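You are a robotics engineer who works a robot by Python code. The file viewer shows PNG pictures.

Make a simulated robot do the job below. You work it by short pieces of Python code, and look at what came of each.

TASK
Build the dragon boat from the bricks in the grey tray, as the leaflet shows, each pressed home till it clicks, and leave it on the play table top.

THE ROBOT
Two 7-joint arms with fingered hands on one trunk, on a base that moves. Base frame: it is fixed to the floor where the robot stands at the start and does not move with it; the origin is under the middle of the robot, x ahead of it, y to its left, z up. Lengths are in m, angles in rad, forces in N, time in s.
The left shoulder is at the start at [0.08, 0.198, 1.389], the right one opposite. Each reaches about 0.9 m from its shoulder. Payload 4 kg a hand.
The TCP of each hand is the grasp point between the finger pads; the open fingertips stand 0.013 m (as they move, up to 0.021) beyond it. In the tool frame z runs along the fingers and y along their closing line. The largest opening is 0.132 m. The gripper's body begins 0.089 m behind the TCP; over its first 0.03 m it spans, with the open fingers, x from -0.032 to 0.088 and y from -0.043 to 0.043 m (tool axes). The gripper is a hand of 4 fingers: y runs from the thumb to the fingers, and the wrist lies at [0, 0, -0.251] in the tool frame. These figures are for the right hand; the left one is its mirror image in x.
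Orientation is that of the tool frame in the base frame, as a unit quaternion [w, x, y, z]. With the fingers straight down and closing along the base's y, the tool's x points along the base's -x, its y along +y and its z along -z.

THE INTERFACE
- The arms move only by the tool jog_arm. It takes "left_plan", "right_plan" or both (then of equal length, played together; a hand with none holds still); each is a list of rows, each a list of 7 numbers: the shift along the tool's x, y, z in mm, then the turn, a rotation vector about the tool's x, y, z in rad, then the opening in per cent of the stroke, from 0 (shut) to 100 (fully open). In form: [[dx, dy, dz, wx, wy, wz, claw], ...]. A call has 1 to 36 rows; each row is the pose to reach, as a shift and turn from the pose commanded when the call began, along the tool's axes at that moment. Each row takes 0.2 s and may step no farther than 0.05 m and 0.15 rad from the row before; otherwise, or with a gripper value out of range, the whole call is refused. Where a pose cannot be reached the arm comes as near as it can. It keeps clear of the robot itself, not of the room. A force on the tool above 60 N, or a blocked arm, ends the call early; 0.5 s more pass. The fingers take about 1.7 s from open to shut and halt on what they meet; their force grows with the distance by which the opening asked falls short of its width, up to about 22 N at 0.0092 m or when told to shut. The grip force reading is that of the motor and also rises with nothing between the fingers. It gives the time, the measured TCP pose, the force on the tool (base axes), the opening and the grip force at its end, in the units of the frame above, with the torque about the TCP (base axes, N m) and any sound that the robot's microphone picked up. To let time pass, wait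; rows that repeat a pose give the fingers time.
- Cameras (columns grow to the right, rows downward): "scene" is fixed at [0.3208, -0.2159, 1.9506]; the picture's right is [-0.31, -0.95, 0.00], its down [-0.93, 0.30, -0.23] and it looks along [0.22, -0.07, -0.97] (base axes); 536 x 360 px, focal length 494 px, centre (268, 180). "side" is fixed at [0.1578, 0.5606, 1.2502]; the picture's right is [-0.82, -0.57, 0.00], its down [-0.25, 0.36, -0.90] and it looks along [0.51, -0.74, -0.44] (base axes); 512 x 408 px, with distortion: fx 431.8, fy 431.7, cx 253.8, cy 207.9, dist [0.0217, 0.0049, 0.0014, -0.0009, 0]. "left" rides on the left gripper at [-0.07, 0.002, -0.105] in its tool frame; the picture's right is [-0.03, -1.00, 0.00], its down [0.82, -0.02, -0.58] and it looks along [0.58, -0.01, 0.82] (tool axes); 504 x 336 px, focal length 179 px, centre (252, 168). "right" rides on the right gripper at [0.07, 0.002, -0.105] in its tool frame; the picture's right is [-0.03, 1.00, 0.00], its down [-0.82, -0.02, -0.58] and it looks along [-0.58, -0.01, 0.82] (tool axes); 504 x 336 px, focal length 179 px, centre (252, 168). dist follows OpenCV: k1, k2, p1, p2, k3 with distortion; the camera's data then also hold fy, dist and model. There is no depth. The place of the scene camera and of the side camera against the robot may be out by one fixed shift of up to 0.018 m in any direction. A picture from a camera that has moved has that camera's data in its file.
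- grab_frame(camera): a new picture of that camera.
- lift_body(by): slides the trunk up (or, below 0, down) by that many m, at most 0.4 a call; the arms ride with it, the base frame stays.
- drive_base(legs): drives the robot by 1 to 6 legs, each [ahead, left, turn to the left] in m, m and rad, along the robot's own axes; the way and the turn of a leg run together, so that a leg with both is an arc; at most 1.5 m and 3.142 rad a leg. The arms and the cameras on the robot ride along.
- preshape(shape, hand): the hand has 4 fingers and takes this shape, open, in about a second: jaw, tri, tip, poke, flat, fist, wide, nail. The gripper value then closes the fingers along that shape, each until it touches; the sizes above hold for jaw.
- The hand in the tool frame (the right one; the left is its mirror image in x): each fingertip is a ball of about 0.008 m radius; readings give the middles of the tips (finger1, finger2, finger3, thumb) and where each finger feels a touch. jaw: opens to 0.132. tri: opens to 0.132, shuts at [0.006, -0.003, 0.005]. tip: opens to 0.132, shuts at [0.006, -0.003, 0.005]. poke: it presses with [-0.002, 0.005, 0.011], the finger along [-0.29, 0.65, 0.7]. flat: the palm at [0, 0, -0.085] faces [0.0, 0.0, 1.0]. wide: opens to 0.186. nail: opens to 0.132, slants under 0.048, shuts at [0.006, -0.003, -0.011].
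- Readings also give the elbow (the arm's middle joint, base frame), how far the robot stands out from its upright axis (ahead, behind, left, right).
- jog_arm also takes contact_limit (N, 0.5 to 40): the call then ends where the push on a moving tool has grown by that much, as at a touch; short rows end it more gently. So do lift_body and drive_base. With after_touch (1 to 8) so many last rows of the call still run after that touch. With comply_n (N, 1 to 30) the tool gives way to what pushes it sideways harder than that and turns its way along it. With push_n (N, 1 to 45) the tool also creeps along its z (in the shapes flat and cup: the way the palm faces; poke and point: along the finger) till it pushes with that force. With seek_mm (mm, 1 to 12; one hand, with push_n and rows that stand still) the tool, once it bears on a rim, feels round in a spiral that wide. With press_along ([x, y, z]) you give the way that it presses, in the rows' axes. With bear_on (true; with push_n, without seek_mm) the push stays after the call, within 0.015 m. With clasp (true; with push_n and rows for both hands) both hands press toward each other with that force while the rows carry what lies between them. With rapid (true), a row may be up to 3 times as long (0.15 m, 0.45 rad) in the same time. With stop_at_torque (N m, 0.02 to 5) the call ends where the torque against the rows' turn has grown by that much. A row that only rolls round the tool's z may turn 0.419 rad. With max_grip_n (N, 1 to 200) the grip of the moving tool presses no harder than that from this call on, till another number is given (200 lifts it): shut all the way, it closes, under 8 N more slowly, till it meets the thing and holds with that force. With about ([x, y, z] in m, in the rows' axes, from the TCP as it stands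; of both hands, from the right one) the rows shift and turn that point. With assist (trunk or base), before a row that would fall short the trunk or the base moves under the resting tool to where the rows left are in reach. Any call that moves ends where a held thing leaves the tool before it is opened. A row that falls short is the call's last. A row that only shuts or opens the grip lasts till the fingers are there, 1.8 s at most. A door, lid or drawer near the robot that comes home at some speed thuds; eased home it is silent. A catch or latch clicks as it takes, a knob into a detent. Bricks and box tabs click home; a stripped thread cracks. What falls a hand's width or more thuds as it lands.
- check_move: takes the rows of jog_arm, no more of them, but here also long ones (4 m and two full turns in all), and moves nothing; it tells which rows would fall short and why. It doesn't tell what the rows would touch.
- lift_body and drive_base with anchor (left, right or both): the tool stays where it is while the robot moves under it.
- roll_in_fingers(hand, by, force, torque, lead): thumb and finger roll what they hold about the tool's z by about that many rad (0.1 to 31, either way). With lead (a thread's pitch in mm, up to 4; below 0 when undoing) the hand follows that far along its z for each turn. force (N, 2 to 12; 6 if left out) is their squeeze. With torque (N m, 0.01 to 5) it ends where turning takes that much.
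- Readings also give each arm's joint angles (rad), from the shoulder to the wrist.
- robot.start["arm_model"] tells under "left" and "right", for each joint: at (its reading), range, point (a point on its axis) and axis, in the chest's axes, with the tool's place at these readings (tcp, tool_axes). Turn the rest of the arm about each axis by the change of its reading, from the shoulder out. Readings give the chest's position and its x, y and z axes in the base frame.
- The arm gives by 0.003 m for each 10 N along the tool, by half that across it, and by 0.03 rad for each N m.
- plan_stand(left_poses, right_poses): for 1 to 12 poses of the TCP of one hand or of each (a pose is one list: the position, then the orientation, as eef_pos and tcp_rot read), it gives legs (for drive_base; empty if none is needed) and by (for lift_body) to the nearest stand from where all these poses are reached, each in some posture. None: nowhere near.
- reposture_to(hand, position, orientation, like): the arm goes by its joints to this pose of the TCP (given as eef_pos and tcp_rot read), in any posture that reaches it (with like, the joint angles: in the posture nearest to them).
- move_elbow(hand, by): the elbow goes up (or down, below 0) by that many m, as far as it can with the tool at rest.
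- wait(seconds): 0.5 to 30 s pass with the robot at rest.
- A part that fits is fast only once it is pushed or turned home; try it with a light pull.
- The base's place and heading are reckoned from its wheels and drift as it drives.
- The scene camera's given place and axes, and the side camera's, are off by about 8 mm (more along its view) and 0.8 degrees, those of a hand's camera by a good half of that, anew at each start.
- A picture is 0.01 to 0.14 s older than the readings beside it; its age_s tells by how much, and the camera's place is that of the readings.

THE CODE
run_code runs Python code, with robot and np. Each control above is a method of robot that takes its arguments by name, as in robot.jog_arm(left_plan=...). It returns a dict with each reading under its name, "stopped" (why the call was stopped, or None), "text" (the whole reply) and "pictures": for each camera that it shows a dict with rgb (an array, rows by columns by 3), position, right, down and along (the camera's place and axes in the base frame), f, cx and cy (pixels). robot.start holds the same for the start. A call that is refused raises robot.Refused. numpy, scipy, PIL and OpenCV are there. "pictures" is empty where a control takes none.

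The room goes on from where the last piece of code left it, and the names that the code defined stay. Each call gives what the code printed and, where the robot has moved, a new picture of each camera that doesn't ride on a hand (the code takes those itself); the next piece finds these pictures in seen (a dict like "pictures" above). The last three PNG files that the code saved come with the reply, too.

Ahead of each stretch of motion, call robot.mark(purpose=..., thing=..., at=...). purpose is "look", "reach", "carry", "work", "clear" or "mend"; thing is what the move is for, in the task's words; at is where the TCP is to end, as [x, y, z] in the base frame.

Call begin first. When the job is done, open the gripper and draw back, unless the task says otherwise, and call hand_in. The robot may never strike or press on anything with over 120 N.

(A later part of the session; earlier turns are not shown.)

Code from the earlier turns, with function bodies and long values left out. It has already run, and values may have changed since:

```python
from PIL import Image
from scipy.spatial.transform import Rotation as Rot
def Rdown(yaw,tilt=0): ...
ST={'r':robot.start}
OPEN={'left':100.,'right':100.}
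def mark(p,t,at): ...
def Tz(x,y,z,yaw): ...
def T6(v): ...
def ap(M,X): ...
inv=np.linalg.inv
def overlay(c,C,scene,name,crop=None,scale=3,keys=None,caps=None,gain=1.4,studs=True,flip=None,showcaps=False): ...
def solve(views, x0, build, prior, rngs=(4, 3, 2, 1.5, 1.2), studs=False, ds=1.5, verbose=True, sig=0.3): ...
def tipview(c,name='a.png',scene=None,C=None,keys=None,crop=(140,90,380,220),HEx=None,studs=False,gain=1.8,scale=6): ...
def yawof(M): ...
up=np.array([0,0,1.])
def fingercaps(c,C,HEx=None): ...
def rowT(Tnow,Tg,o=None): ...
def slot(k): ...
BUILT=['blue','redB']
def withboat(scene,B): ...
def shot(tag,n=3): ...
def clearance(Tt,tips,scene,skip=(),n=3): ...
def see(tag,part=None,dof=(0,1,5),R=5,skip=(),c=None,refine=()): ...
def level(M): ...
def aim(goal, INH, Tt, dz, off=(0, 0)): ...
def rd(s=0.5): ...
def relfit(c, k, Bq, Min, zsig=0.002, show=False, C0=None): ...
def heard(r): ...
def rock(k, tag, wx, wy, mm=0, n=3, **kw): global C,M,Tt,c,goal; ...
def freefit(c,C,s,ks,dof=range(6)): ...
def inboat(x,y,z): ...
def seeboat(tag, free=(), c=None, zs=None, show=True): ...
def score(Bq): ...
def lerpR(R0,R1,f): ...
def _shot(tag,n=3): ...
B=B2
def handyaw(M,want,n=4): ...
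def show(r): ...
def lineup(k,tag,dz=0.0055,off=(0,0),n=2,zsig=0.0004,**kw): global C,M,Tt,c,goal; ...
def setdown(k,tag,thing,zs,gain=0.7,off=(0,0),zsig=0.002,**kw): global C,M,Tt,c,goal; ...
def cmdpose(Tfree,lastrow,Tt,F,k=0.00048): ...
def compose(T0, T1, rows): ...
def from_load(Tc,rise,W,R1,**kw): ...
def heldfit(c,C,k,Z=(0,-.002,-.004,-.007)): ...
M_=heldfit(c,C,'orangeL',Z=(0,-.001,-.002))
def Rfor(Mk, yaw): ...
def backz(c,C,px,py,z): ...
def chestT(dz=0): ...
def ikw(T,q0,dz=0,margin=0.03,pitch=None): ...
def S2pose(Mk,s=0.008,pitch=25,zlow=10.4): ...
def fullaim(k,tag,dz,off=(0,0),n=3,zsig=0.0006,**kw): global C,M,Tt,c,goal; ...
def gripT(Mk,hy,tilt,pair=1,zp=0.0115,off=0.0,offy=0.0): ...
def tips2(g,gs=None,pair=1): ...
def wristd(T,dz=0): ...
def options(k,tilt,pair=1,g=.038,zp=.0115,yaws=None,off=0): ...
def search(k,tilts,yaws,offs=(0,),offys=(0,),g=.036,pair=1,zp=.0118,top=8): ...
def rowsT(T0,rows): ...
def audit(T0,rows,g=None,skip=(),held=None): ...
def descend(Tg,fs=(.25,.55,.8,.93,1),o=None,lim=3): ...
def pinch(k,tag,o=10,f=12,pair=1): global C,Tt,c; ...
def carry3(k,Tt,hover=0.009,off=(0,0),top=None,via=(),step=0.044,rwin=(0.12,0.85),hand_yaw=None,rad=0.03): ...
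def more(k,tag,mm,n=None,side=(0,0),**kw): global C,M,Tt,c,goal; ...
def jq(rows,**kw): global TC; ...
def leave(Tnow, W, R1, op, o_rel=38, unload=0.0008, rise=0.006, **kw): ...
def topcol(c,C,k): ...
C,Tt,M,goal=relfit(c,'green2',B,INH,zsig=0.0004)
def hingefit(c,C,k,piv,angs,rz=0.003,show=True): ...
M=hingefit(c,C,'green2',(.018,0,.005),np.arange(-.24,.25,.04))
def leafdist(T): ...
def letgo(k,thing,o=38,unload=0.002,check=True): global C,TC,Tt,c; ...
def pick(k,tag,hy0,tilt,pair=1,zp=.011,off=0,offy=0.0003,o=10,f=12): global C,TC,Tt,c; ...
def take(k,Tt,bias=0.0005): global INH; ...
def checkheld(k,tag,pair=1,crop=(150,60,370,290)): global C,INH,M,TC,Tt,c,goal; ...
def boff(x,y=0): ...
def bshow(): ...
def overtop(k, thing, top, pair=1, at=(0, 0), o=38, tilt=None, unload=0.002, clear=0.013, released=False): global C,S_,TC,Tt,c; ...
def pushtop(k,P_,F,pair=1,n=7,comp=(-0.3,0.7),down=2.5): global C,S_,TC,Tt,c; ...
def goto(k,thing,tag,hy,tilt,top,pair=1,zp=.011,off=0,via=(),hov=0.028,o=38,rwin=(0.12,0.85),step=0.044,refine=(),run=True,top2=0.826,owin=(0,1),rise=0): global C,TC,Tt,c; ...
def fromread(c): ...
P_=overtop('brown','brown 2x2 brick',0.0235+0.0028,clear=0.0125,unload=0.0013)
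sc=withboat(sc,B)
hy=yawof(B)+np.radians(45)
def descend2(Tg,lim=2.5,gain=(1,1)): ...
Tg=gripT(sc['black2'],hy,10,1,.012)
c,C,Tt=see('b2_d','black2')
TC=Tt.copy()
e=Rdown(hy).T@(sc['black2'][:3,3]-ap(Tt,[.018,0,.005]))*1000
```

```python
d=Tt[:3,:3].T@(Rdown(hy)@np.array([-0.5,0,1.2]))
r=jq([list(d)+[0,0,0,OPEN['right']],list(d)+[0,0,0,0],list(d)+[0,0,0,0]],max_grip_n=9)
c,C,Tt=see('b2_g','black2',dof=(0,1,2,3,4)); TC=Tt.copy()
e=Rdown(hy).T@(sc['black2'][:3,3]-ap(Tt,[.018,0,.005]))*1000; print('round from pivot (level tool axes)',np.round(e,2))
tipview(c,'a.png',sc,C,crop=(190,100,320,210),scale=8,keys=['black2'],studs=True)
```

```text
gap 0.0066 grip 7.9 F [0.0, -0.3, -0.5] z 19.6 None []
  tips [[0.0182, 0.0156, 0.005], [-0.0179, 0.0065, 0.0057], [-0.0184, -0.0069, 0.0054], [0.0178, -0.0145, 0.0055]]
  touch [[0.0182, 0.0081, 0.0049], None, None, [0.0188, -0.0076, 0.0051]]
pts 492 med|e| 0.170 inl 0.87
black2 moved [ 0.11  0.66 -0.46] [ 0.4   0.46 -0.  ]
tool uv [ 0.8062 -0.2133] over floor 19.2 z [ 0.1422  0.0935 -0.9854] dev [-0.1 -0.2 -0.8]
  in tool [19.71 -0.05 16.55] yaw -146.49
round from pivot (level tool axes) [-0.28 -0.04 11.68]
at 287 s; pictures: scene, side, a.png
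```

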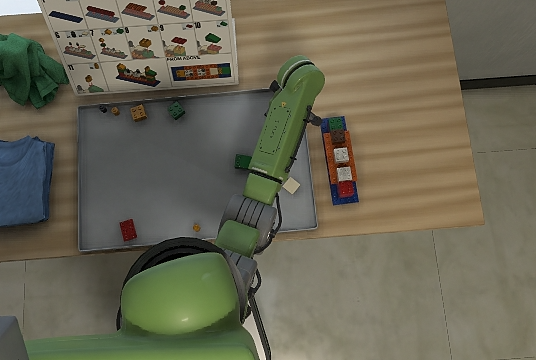

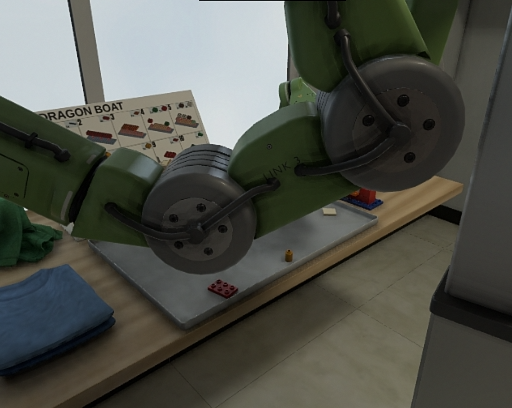

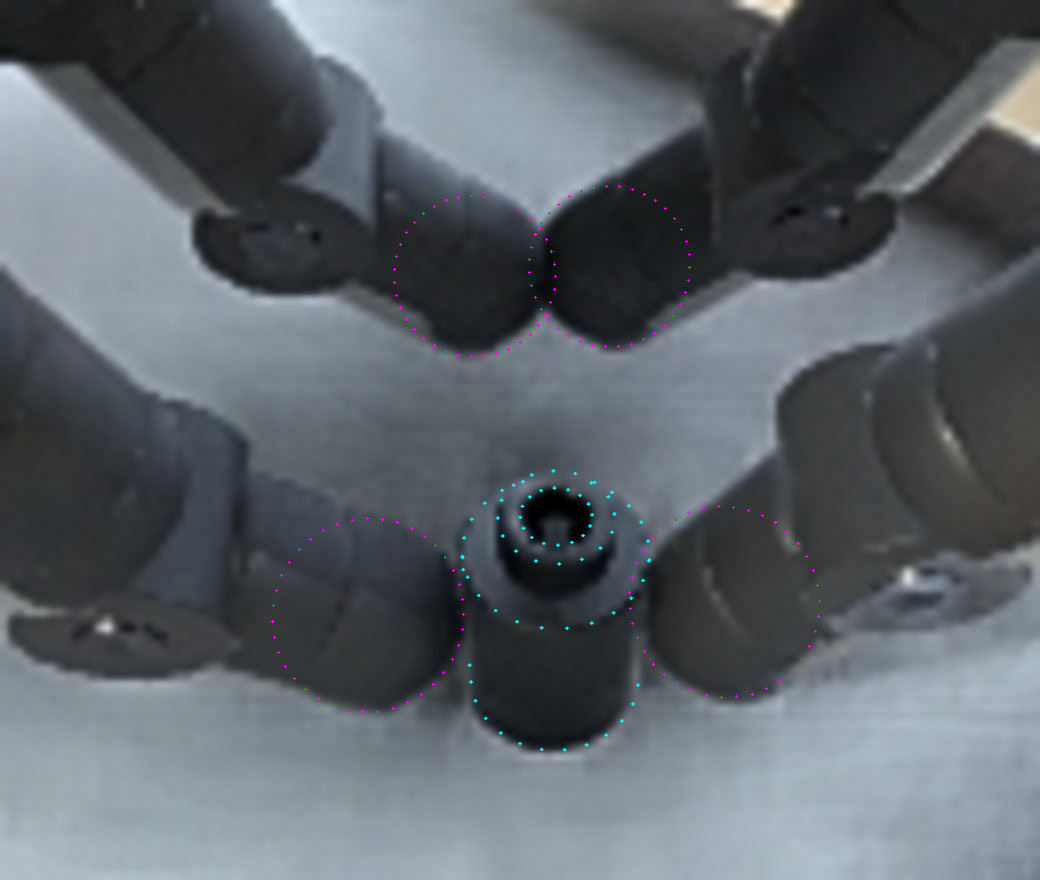

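```python
k='black2'; Mk=level(sc[k]); INH=inv(Tt)@Mk; del sc[k]; print(np.round(INH[:3,3]*1000,2))
Tt=fromread(c); TC=Tt.copy()
rows,X=carry3(k,Tt,hover=0.010,off=(0,0.001),top=0.858,step=0.036,hand_yaw=hy)
audit(Tt,rows,g=0.012)
mark('carry','black round brick',X); r=jq(rows)
e=checkheld(k,'b2_c',crop=(170,80,350,260)); bshow()
```

```text
[19.71 -0.05 16.55]
top 0.858 hand yaw 45.4
under ['-', '-', '-', '-', '-', 32, 18, 15, 6]
9 rows; min wrist dist 0.460 clear [19.8, '-', '-', '-', '-', 19.0, 20.9, 18.4, 9.0] ('white1', 9.0)
 every row is in reach
gap 0.008 grip 9.1 F [-0.5, -0.6, -0.4] z 75.2 None []
  tips [[0.0182, 0.0137, 0.004], [-0.0183, 0.0036, 0.0052], [-0.0174, -0.0064, 0.0036], [0.018, -0.0127, 0.0046]]
  touch [[0.018, 0.0079, 0.0054], None, None, [0.0183, -0.0083, 0.0052]]
b2_c tool in boat [-28.96   3.07  79.85] dev [-2.3 -0.6  0.3] {'blue': (400, 0.31), 'redC': (36, 0.11), 'orangeR': (290, 0.23), 'orangeL': (43, 0.29), 'red22': (247, 0.13), 'white1': (140, 0.14), 'white2': (73, 0.24), 'black2': (57, 0.25)}
   slip [0.18 0.31 0.34] [ 0.05  0.15 -0.03]
   vs goal [-0.75 -0.16  9.37] [ 0.09  0.38 -0.  ]
   in boat axes: off [-0.7  -0.3   9.37] turn [ 0.01  0.39 -0.  ]
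at 289 s; pictures: scene, side, a.png
```

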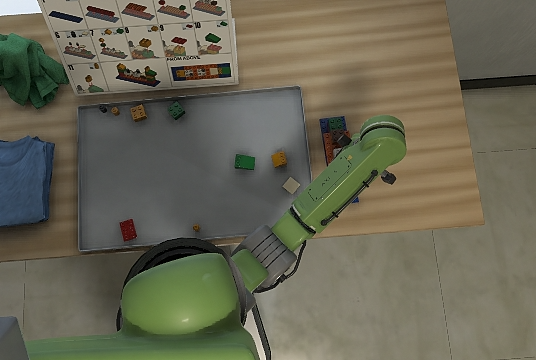

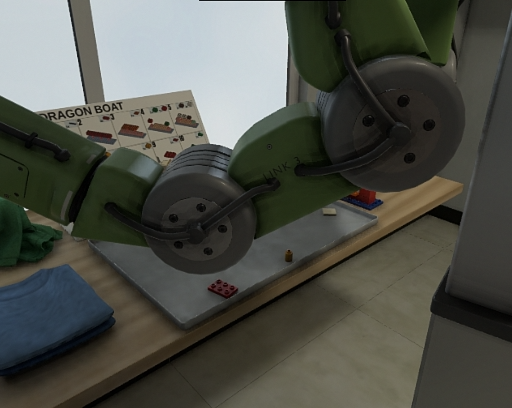

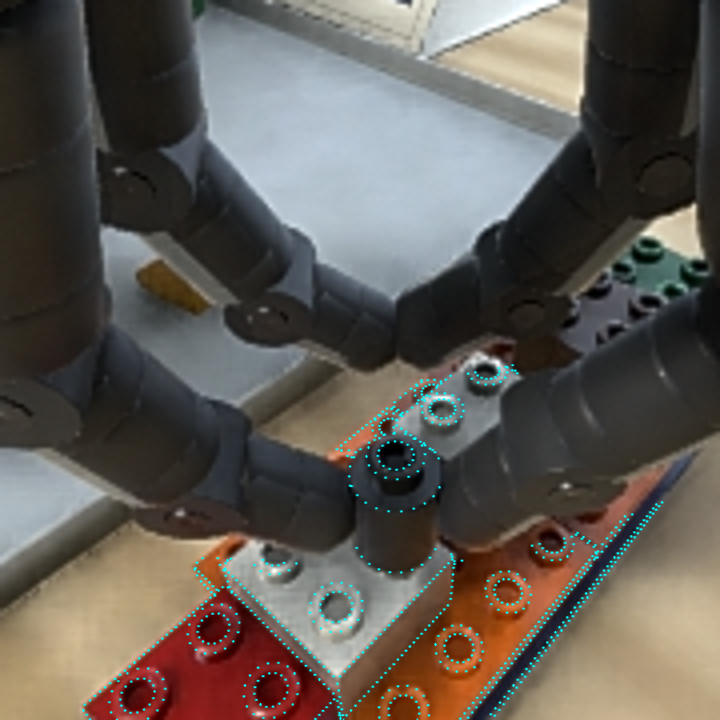

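```python
Mm=Tt@INH; Mm[:3,3]=(Mm[:3,3]+M[:3,3])/2; INH=inv(Tt)@Mm
def lineup2(k,tag,dz,off=(0,0),gain=0.6,n=2,zsig=0.0008):
    global c,C,Tt,M,goal,TC
    Tg=aim(goal,INH,Tt,dz,boff(*off)); r1=np.array(rowT(Tt,Tg)); dv=Tt[:3,:3].T@(-up); z=r1[:3]@dv; lat=B[:3,:3].T@Tt[:3,:3]@(r1[:3]-z*dv)
    lat=lat-np.sign(lat)*np.minimum(np.abs(lat)*(1-gain),0.8); print('move in boat',np.round(lat,2),round(z,2)); r1[:3]=Tt[:3,:3].T@B[:3,:3]@lat+z*dv
    r=jq([list(r1[:6]*f)+[r1[6]] for f in np.linspace(0,1,n+1)[1:]]); c=shot(tag); C,Tt,M,goal=relfit(c,k,B,INH,zsig=zsig); TC=Tt.copy(); return bshow()
d,w=lineup2('black2','b2_l',0.0056)
overlay(c,C,{**sc,'black2':M},'a.png',crop=(210,110,310,220),scale=9,caps=fingercaps(c,C))
```

```text
move in boat [ 0.46  0.28 -0.  ] 3.6
gap 0.008 grip 8.4 F [-0.1, -0.4, -0.6] z 73.0 None []
  tips [[0.0182, 0.0137, 0.004], [-0.0183, 0.0036, 0.0052], [-0.0174, -0.0064, 0.0036], [0.018, -0.0127, 0.0046]]
  touch [[0.018, 0.0077, 0.0047], None, None, [0.018, -0.0076, 0.0058]]
b2_l tool in boat [-28.55   3.96  76.06] dev [-1.3 -1.2 -0.3] {'blue': (403, 0.33), 'redC': (36, 0.13), 'orangeR': (296, 0.23), 'orangeL': (31, 0.26), 'red22': (249, 0.13), 'white1': (132, 0.12), 'white2': (63, 0.16), 'black2': (55, 0.26)}
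   slip [-0.01  0.22  0.13] [0.02 0.19 0.04]
   vs goal [-0.26  0.7   5.54] [ 0.04  0.4  -0.  ]
   in boat axes: off [-0.4   0.64  5.54] turn [-0.04  0.4  -0.  ]
at 290 s; pictures: scene, side, a.png
```

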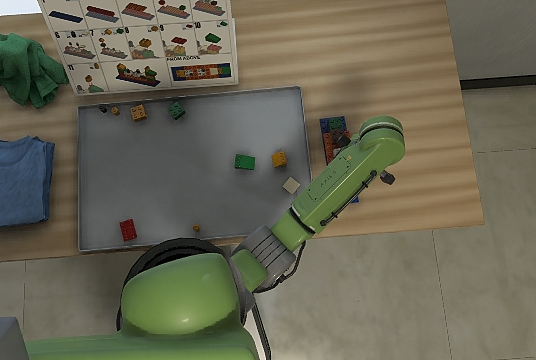

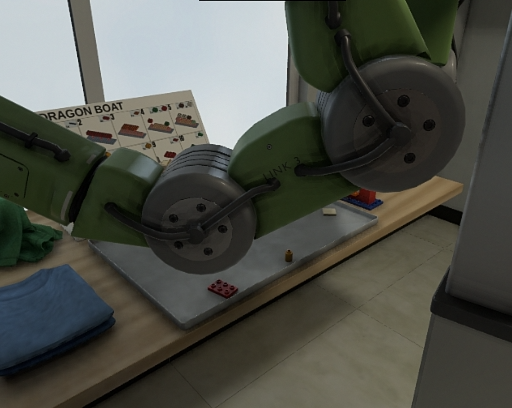

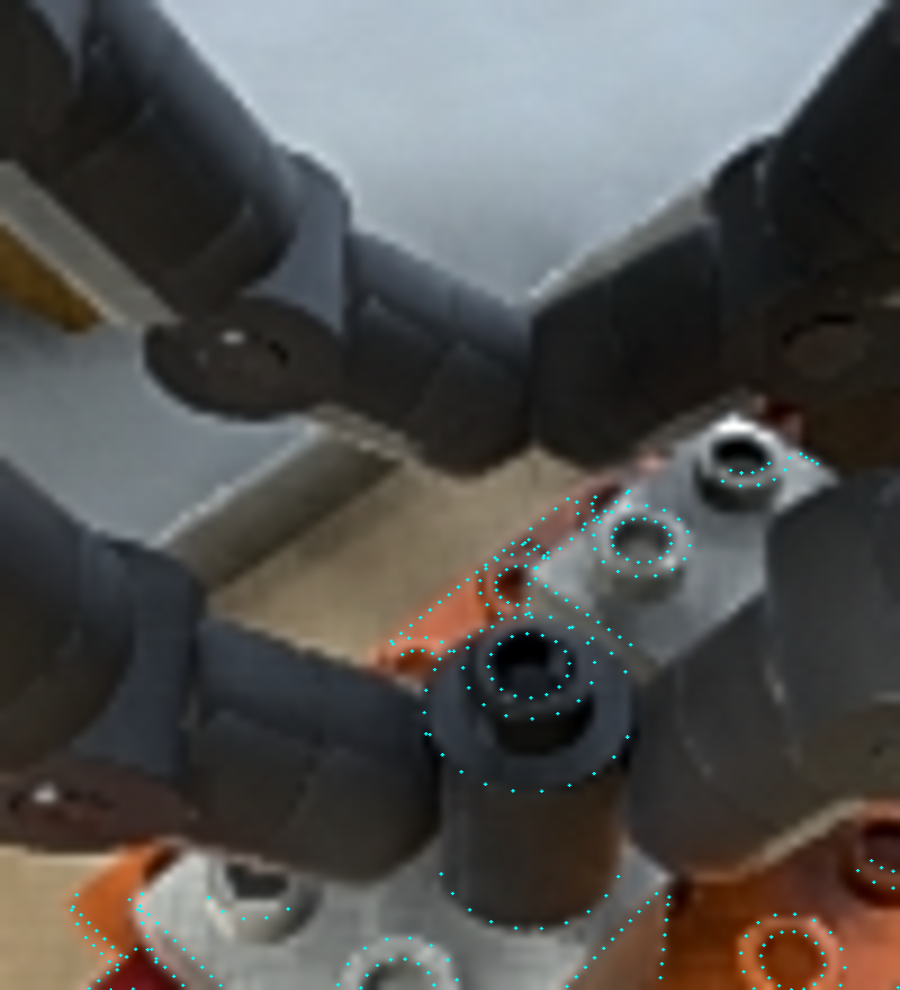

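```python
r=setdown('black2','b2_p','black round brick',(4.7,3.8,2.7,1.5,0,-1.5,-3),gain=0.45); bshow()
overlay(c,C,{**sc,'black2':goal},'a.png',crop=(210,110,310,220),scale=9,caps=fingercaps(c,C))
```

```text
gap 0.0082 grip 8.8 F [-1.1, 0.7, 8.4] z 68.4 None []
  tips [[0.0182, 0.0137, 0.004], [-0.0183, 0.0036, 0.0052], [-0.0174, -0.0064, 0.0036], [0.0176, -0.0126, 0.0034]]
  touch [[0.0178, 0.0102, 0.0041], None, None, [0.018, -0.0078, 0.0049]]
b2_p tool in boat [-28.68   3.7   71.94] dev [-1.8 -1.  -0.4] {'blue': (392, 0.31), 'redC': (39, 0.09), 'orangeR': (288, 0.21), 'orangeL': (18, 0.16), 'red22': (259, 0.11), 'white1': (127, 0.15), 'white2': (39, 0.27), 'black2': (56, 0.28)}
   slip [0.3  1.43 0.05] [-0.   -0.07  0.  ]
   vs goal [-0.16  1.57  1.41] [-0.33  0.2   0.  ]
   in boat axes: off [-0.48  1.5   1.41] turn [-0.36  0.13  0.  ]
at 292 s; pictures: scene, side, a.png
```

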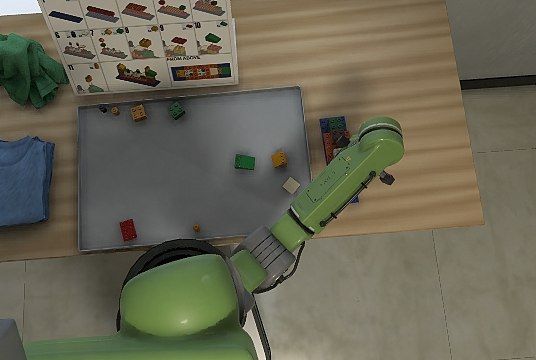

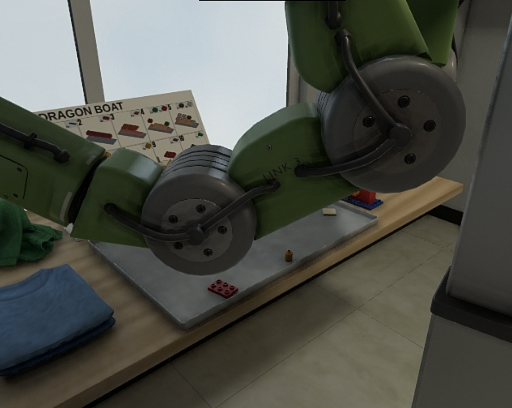

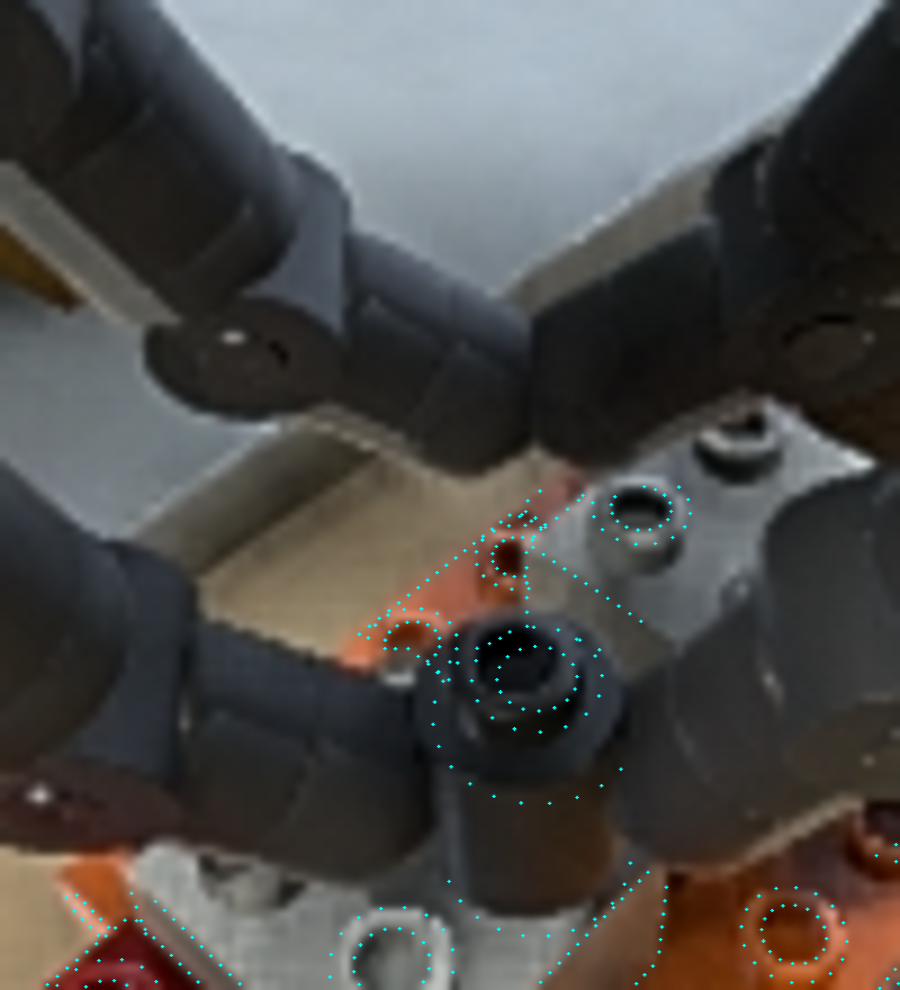

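```python
import inspect
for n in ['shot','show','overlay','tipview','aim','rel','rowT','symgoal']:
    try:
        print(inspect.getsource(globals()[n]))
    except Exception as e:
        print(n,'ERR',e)
print(k, BUILT)
c=shot('b2chk'); C,Tt,M,goal=relfit(c,'black2',B,INH); bshow()
print(np.round(INH,4))
```

```text
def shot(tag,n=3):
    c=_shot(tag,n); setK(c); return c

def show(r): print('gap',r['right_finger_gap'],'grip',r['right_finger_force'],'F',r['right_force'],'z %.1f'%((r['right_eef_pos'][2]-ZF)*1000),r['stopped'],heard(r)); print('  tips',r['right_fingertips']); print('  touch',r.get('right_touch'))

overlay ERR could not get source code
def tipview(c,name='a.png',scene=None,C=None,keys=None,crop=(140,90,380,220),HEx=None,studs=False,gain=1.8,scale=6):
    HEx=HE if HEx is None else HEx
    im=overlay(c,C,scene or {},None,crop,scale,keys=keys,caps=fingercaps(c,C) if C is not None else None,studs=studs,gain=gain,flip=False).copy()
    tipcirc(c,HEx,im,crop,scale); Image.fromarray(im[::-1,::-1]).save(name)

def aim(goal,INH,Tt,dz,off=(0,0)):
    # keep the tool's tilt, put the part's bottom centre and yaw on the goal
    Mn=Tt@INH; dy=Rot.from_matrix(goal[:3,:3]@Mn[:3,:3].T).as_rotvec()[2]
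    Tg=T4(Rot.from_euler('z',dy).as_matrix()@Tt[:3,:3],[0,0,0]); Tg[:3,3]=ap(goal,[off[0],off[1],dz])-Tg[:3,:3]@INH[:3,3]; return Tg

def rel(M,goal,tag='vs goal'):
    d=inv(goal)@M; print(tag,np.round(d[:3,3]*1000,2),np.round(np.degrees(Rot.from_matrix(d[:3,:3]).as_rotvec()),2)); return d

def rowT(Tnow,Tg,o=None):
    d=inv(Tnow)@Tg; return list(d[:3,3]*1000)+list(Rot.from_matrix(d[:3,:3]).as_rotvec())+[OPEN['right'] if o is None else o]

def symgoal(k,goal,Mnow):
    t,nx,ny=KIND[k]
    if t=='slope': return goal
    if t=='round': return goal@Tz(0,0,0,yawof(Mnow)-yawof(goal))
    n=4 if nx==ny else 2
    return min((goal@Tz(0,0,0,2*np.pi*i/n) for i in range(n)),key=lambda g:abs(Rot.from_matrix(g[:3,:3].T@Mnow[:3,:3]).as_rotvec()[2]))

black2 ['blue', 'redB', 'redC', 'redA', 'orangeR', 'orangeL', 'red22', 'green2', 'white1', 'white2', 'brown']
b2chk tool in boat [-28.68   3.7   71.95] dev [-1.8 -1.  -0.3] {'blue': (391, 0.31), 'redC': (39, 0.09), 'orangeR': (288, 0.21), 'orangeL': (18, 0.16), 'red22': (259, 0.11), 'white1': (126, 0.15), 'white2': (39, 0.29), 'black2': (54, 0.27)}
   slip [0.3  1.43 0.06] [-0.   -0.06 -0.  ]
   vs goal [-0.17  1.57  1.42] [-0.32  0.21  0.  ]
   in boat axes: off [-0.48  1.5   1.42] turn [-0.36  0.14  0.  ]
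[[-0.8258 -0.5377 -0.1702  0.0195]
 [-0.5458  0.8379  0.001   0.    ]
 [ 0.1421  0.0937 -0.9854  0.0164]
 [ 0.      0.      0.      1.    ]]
at 292 s; pictures: none, as the robot has not moved
```

```python
s0={j:B@slot(j) for j in BUILT}
def proj1(c,C,P):
    q=ap(inv(C),P); return np.array([c['cx']+c['f']*q[0]/q[2], c['cy']+c['f']*q[1]/q[2]])
p=proj1(c,C,goal[:3,3]); print(p)
x0,y0=int(p[0]-45),int(p[1]-35)
crop=(x0,y0,x0+90,y0+70)
tipview(c,'a.png',scene={**s0,'black2':goal},C=C,keys=['black2','white1'],crop=crop,scale=12,gain=2.2)
im=np.clip((c['rgb'][y0:y0+70,x0:x0+90].astype(float)/255)**0.6*255*1.2,0,255).astype(np.uint8)
Image.fromarray(im[::-1,::-1]).resize((1080,840),Image.BICUBIC).save('b.png')
```

```text
[250.3077 125.0637]
at 292 s; pictures: a.png, b.png
```

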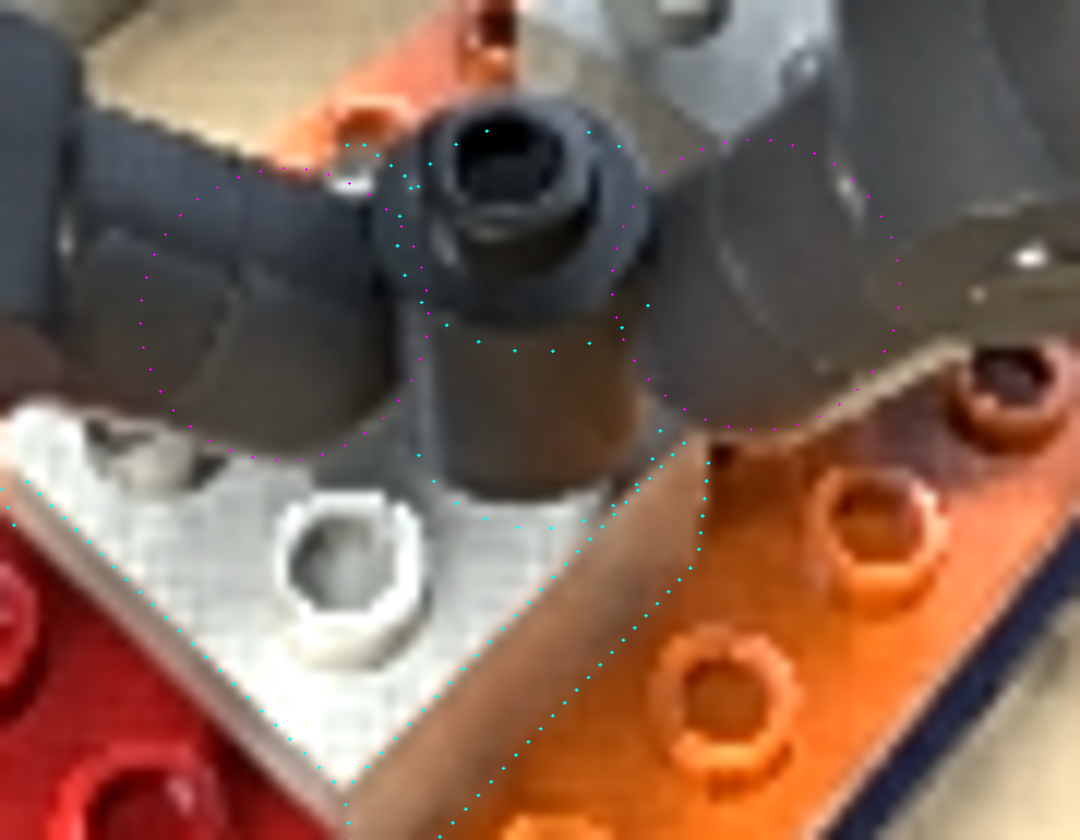

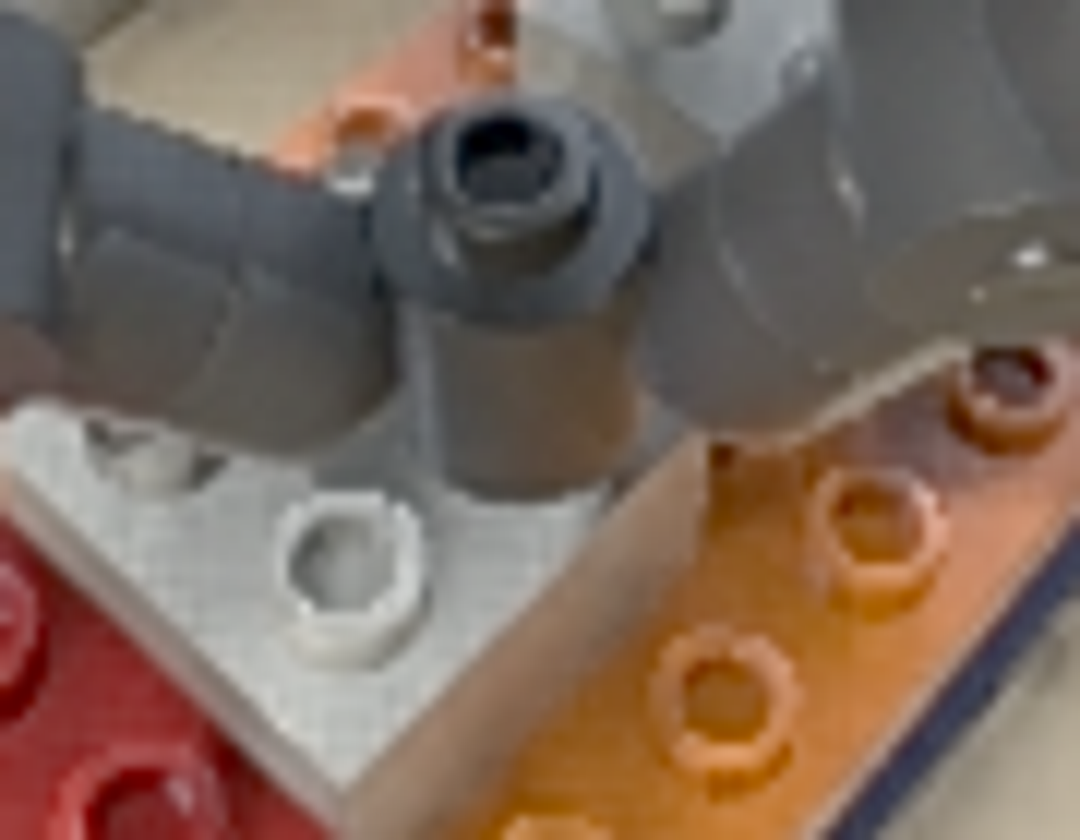

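```python
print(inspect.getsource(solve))
for z0 in (0.0,0.0017,0.0034):
    def build(x):
        return [C],[{**s0,'black2':goal@Tz(0,0,z0,0)@T6(x)}]
    pr=np.array([.002,.002,.0005,.06,.06,.001])
    x,sg,info=solve([(c,['black2'])],np.zeros(6),build,lambda x:x/pr,rngs=(2.5,2,1.5,1.2,1.2),studs=True,verbose=False)
    M_=build(x)[1][0]['black2']
    d=B[:3,:3].T@(M_[:3,3]-goal[:3,3])*1000; w=np.degrees(B[:3,:3].T@Rot.from_matrix(M_[:3,:3]@goal[:3,:3].T).as_rotvec())
    print(z0,np.round(d,2),np.round(w,2),info, 'tool axes',np.round(Tt[:3,:3].T@(M_[:3,3]-goal[:3,3])*1000,2))
tipview(c,'a.png',scene={**s0,'black2':M_},C=C,keys=['black2','white1'],crop=crop,scale=12,gain=2.2)
print(B[:3,:3].T@Tt[:3,:3])
r=robot.wait(seconds=0.5) if False else None
```

```text
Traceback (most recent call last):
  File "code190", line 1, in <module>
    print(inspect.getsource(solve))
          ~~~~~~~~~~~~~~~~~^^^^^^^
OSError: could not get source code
at 292 s; pictures: none, as the robot has not moved
```

```python
for z0 in (0.0,0.0017,0.0034):
    def build(x):
        return [C],[{**s0,'black2':goal@Tz(0,0,z0,0)@T6(x)}]
    pr=np.array([.002,.002,.0005,.06,.06,.001])
    x,sg,info=solve([(c,['black2'])],np.zeros(6),build,lambda x:x/pr,rngs=(2.5,2,1.5,1.2,1.2),studs=True,verbose=False)
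    M_=build(x)[1][0]['black2']
    d=B[:3,:3].T@(M_[:3,3]-goal[:3,3])*1000; w=np.degrees(B[:3,:3].T@Rot.from_matrix(M_[:3,:3]@goal[:3,:3].T).as_rotvec())
    print(z0,np.round(d,2),np.round(w,2),info, 'tool axes',np.round(Tt[:3,:3].T@(M_[:3,3]-goal[:3,3])*1000,2))
tipview(c,'a.png',scene={**s0,'black2':M_},C=C,keys=['black2','white1'],crop=crop,scale=12,gain=2.2)
print(B[:3,:3].T@Tt[:3,:3])
```

```text
0.0 [ 1.27 -0.03  0.06] [-1.18 -0.64  0.  ] {(0, 'black2'): (45, np.float64(0.45707357729392345))} tool axes [-0.88 -0.91  0.09]
0.0017 [ 0.24 -0.55  1.71] [-0.66 -0.48  0.  ] {(0, 'black2'): (45, np.float64(0.4244709856802952))} tool axes [-0.06 -0.56 -1.72]
0.0034 [-0.82  0.57  3.35] [ 0.03 -1.86  0.  ] {(0, 'black2'): (55, np.float64(0.24749546337350042))} tool axes [-0.37  0.98 -3.34]
[[-0.7014 -0.7032  0.1169]
 [-0.6938  0.711   0.114 ]
 [-0.1633 -0.0012 -0.9866]]
at 292 s; pictures: a.png
```

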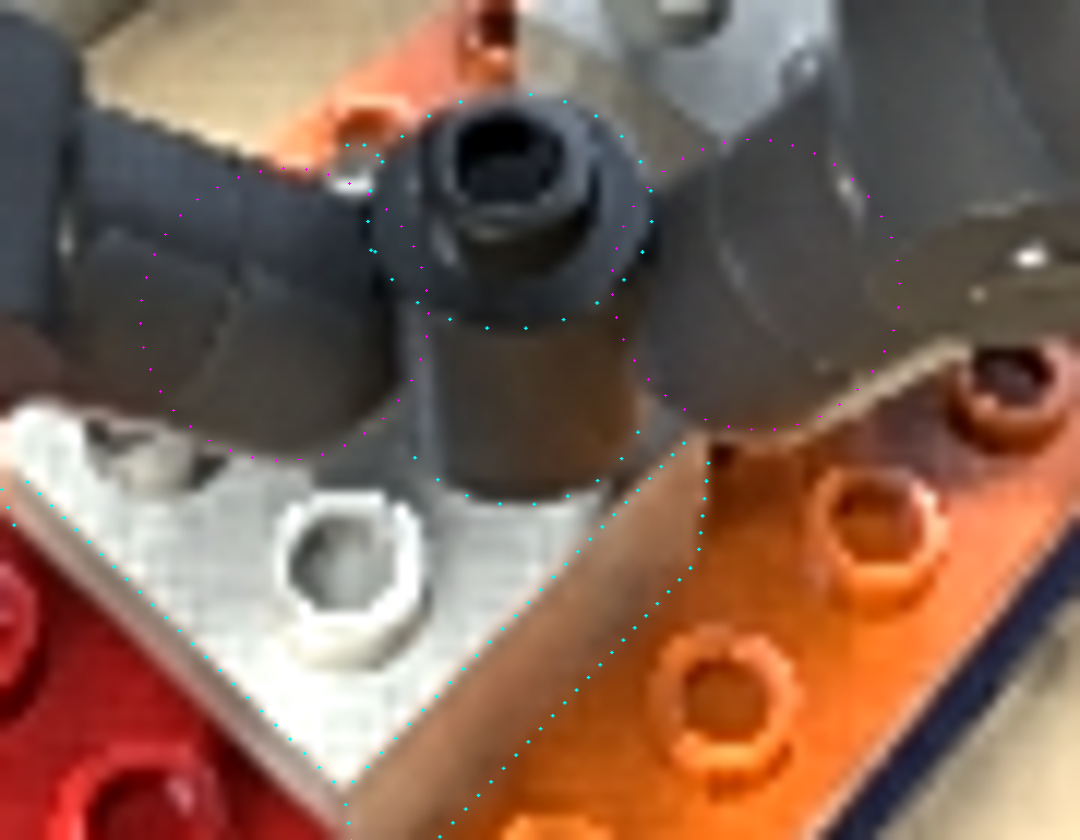

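```python
k='black2'
print('TC-Tt in boat',np.round(B[:3,:3].T@(TC[:3,3]-Tt[:3,3])*1000,2))
mark('work','black round brick',Tt[:3,3])
d=Tt[:3,:3].T@(up*6.5+0.4*B[:3,0]-0.4*B[:3,1])
r=jq([list(d*f)+[0,0,0,0] for f in (0.5,1)])
def freefit(c,C,k,goal,z0s=(0.0017,0.0034,0.005),tilt=.03):
    s0={j:B@slot(j) for j in BUILT}; out=[]
    for z0 in z0s:
        def build(x): return [C],[{**s0,k:goal@Tz(0,0,z0,0)@T6(x)}]
        pr=np.array([.002,.002,.0005,tilt,tilt,.001])
        x,sg,info=solve([(c,[k])],np.zeros(6),build,lambda x:x/pr,rngs=(2.5,2,1.5,1.2,1.2),studs=True,verbose=False)
        M_=build(x)[1][0][k]
        d=B[:3,:3].T@(M_[:3,3]-goal[:3,3])*1000; w=np.degrees(B[:3,:3].T@Rot.from_matrix(M_[:3,:3]@goal[:3,:3].T).as_rotvec())
        print(z0,np.round(d,2),np.round(w,2),[(v[0],round(float(v[1]),2)) for v in info.values()]); out.append(M_)
    return out
c=shot('b2up'); C,Tt,M,goal=relfit(c,k,B,INH,zsig=0.002); bshow(); Ms=freefit(c,C,k,goal)
tipview(c,'a.png',scene={**s0,'black2':goal@Tz(0,0,0.0034,0)},C=C,keys=['black2','white1'],crop=crop,scale=12,gain=2.2)
```

```text
TC-Tt in boat [ 0.29  0.08 -4.3 ]
gap 0.0071 grip 8.9 F [-0.2, -0.7, -0.2] z 69.3 None []
  tips [[0.018, 0.0132, 0.0044], [-0.0183, 0.0036, 0.0052], [-0.0174, -0.0064, 0.0036], [0.0175, -0.0139, 0.0053]]
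  touch [[0.0188, 0.0069, 0.0048], None, None, [0.0175, -0.0084, 0.0054]]
b2up tool in boat [-27.53   3.64  73.77] dev [-1.6 -1.3 -0.1] {'blue': (402, 0.32), 'redC': (39, 0.06), 'orangeR': (296, 0.2), 'orangeL': (25, 0.18), 'red22': (255, 0.11), 'white1': (133, 0.14), 'white2': (54, 0.22), 'black2': (55, 0.36)}
   slip [ 0.63 -0.48  0.05] [ 0.13  0.09 -0.04]
   vs goal [ 1.28 -0.55  3.19] [ 0.1   0.38 -0.  ]
   in boat axes: off [ 1.37 -0.28  3.19] turn [ 0.02  0.39 -0.  ]
0.0017 [1.19 0.73 1.74] [0.94 0.87 0.  ] [(55, 0.41)]
0.0034 [ 0.8  -0.05  3.42] [ 1.04  1.6  -0.  ] [(56, 0.32)]
0.005 [ 0.34 -0.8   4.92] [ 1.12  1.16 -0.  ] [(59, 0.33)]
at 293 s; pictures: scene, side, a.png
```

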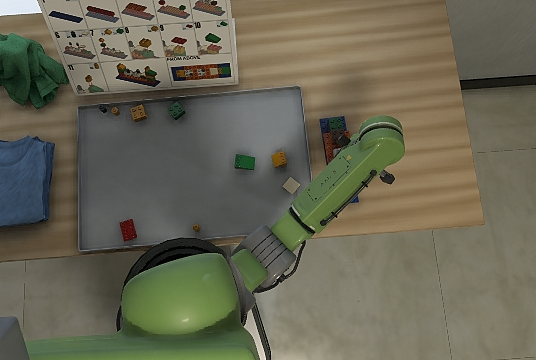

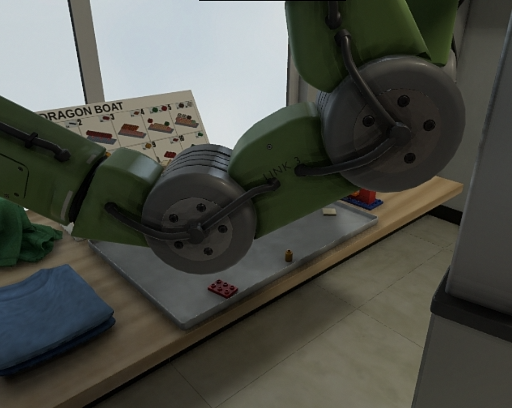

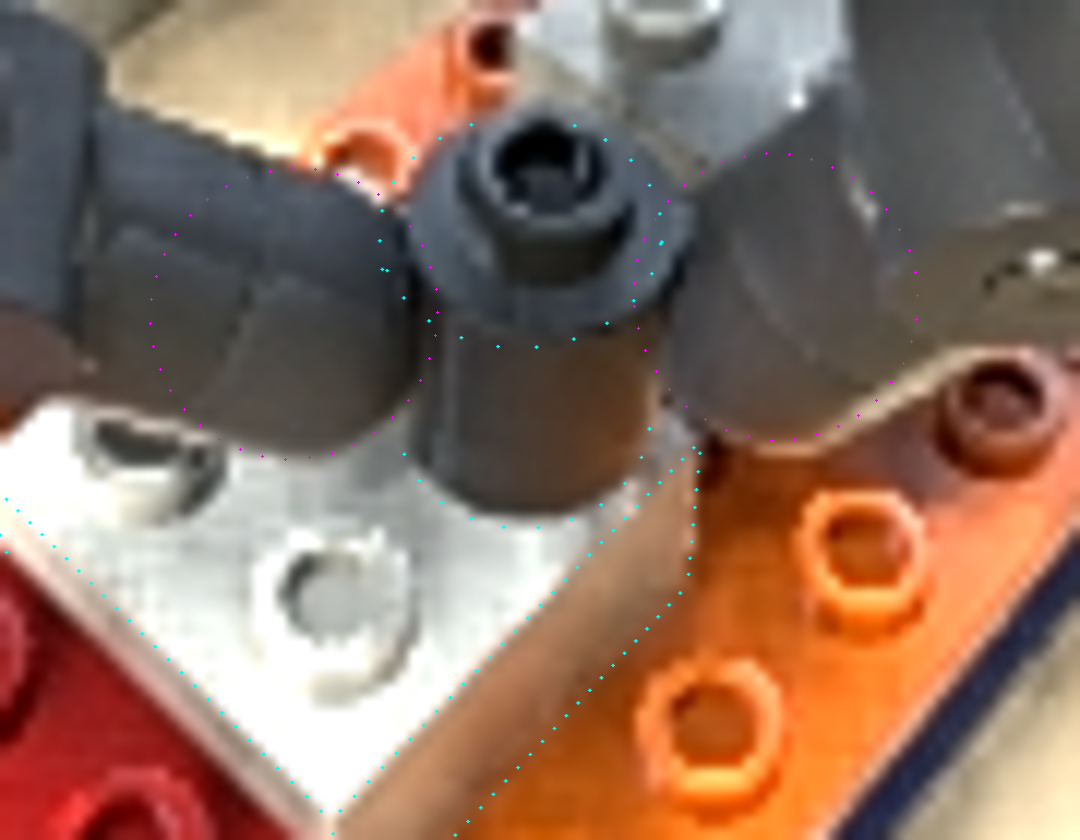

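```python
mark('work','black round brick',Tt[:3,3]-up*0.005)
d=Tt[:3,:3].T@(-up)
r=jq([list(d*z)+[0,0,0,0] for z in (1.0,2.0,3.2,4.6,6.0,7.5)])
c=shot('b2dn'); C,Tt,M,goal=relfit(c,k,B,INH,zsig=0.002); bshow(); Ms=freefit(c,C,k,goal,z0s=(0,0.0017,0.0034))
tipview(c,'a.png',scene={**s0,'black2':goal},C=C,keys=['black2','white1'],crop=crop,scale=12,gain=2.2)
```

```text
gap 0.0083 grip 8.8 F [-1.2, 0.7, 4.1] z 66.6 None []
  tips [[0.018, 0.0132, 0.0044], [-0.0183, 0.0036, 0.0052], [-0.0174, -0.0064, 0.0036], [0.0181, -0.012, 0.0049]]
  touch [[0.0183, 0.0077, 0.0037], None, None, [0.0184, -0.0081, 0.0052]]
b2dn tool in boat [-27.53   3.83  68.94] dev [-2.2  0.1 -0.8] {'blue': (392, 0.34), 'redC': (38, 0.08), 'orangeR': (283, 0.22), 'orangeL': (12, 0.32), 'red22': (257, 0.13), 'white1': (125, 0.12), 'white2': (35, 0.32), 'black2': (46, 0.24)}
   slip [ 1.21 -0.26  0.15] [ 0.04 -0.01 -0.03]
   vs goal [ 1.9  -0.12 -1.54] [-0.06  0.21  0.  ]
   in boat axes: off [ 1.88  0.26 -1.54] turn [-0.1   0.19  0.  ]
0 [ 0.57 -0.16  0.02] [ 0.66  1.15 -0.  ] [(57, 0.28)]
0.0017 [-0.06 -0.8   1.63] [ 1.06  0.73 -0.  ] [(58, 0.38)]
0.0034 [-0.87 -1.34  3.23] [ 1.04 -0.22 -0.  ] [(55, 0.44)]
at 294 s; pictures: scene, side, a.png
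```

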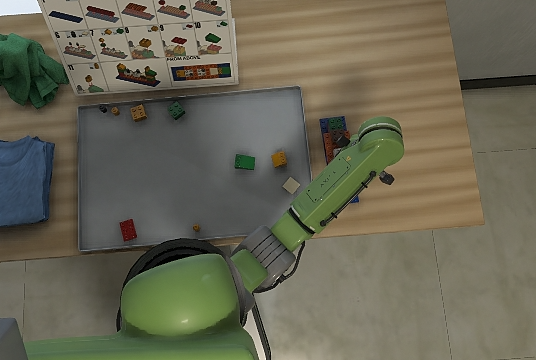

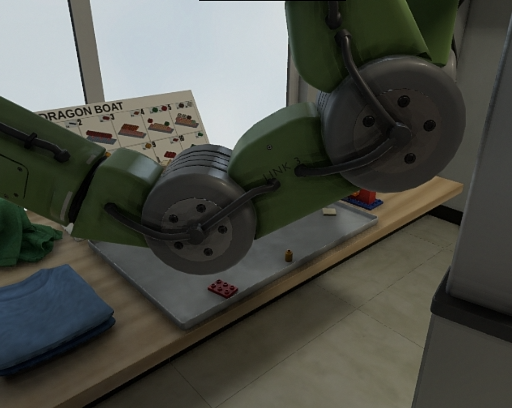

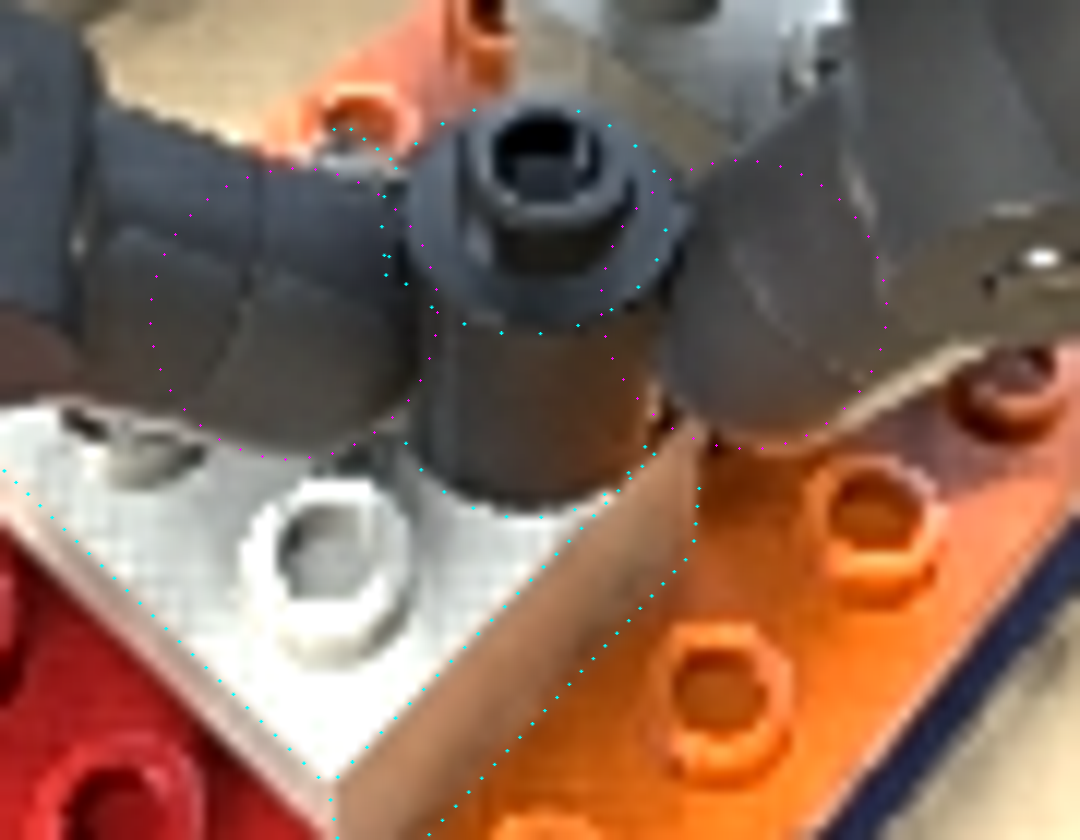

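```python
print(r['text'][-600:])
r=jq([list(d*z)+[0,0,0,0] for z in (1.2,2.4,3.6)])
c=shot('b2dn2'); C,Tt,M,goal=relfit(c,k,B,INH,zsig=0.002); bshow(); Ms=freefit(c,C,k,goal,z0s=(0,0.0017))
```

```text
4], [-0.0183, 0.0036, 0.0052], [-0.0174, -0.0064, 0.0036], [0.0181, -0.012, 0.0049]]
right_touch: [[0.0183, 0.0077, 0.0037], -, -, [0.0184, -0.0081, 0.0052]]
right_joint angles: [1.124, -0.066, 0.625, 1.332, 2.37, 2.456, -1.031]
right_elbow: [0.3927, -0.2136, 1.0165]
right joints allow a turn about the tool's z of: [4.189, -2.094]
trunk travel left (down, up): [-0.716, 0.124]
robot x, y, heading: [0.2709, 0.0767, -0.006]
stands out: [0.452, 0.275, 0.463, 0.625]
chest position: [0.2705, 0.0775, 1.3063]
chest axes: [[1.0, -0.0072, -0.0008], [0.0072, 1.0, 0.0], [0.0008, 0.0, 1.0]]
stops so far: 1
gap 0.0084 grip 9.2 F [-0.9, 1.2, 8.0] z 62.7 None ['heard: click']
  tips [[0.018, 0.0132, 0.0044], [-0.0183, 0.0036, 0.0052], [-0.0174, -0.0064, 0.0036], [0.0179, -0.0136, 0.0041]]
  touch [[0.0181, 0.0082, 0.0035], None, None, [0.0176, -0.0083, 0.0038]]
b2dn2 tool in boat [-27.56   3.73  67.98] dev [-2.4 -0.8  0.7] {'blue': (394, 0.32), 'redC': (38, 0.09), 'orangeR': (277, 0.2), 'orangeL': (9, 0.25), 'red22': (258, 0.12), 'white1': (130, 0.18), 'white2': (36, 0.45), 'black2': (50, 0.17)}
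   slip [1.11 0.59 0.47] [ 0.04 -0.01 -0.  ]
   vs goal [ 1.76  0.57 -2.15] [-0.24  0.21  0.  ]
   in boat axes: off [ 1.61  0.91 -2.15] turn [-0.27  0.16  0.  ]
0 [ 0.28 -0.06  0.01] [ 0.16  0.62 -0.  ] [(63, 0.24)]
0.0017 [-0.39 -0.64  1.6 ] [ 0.53  0.23 -0.  ] [(65, 0.33)]
at 295 s; pictures: scene, side
```

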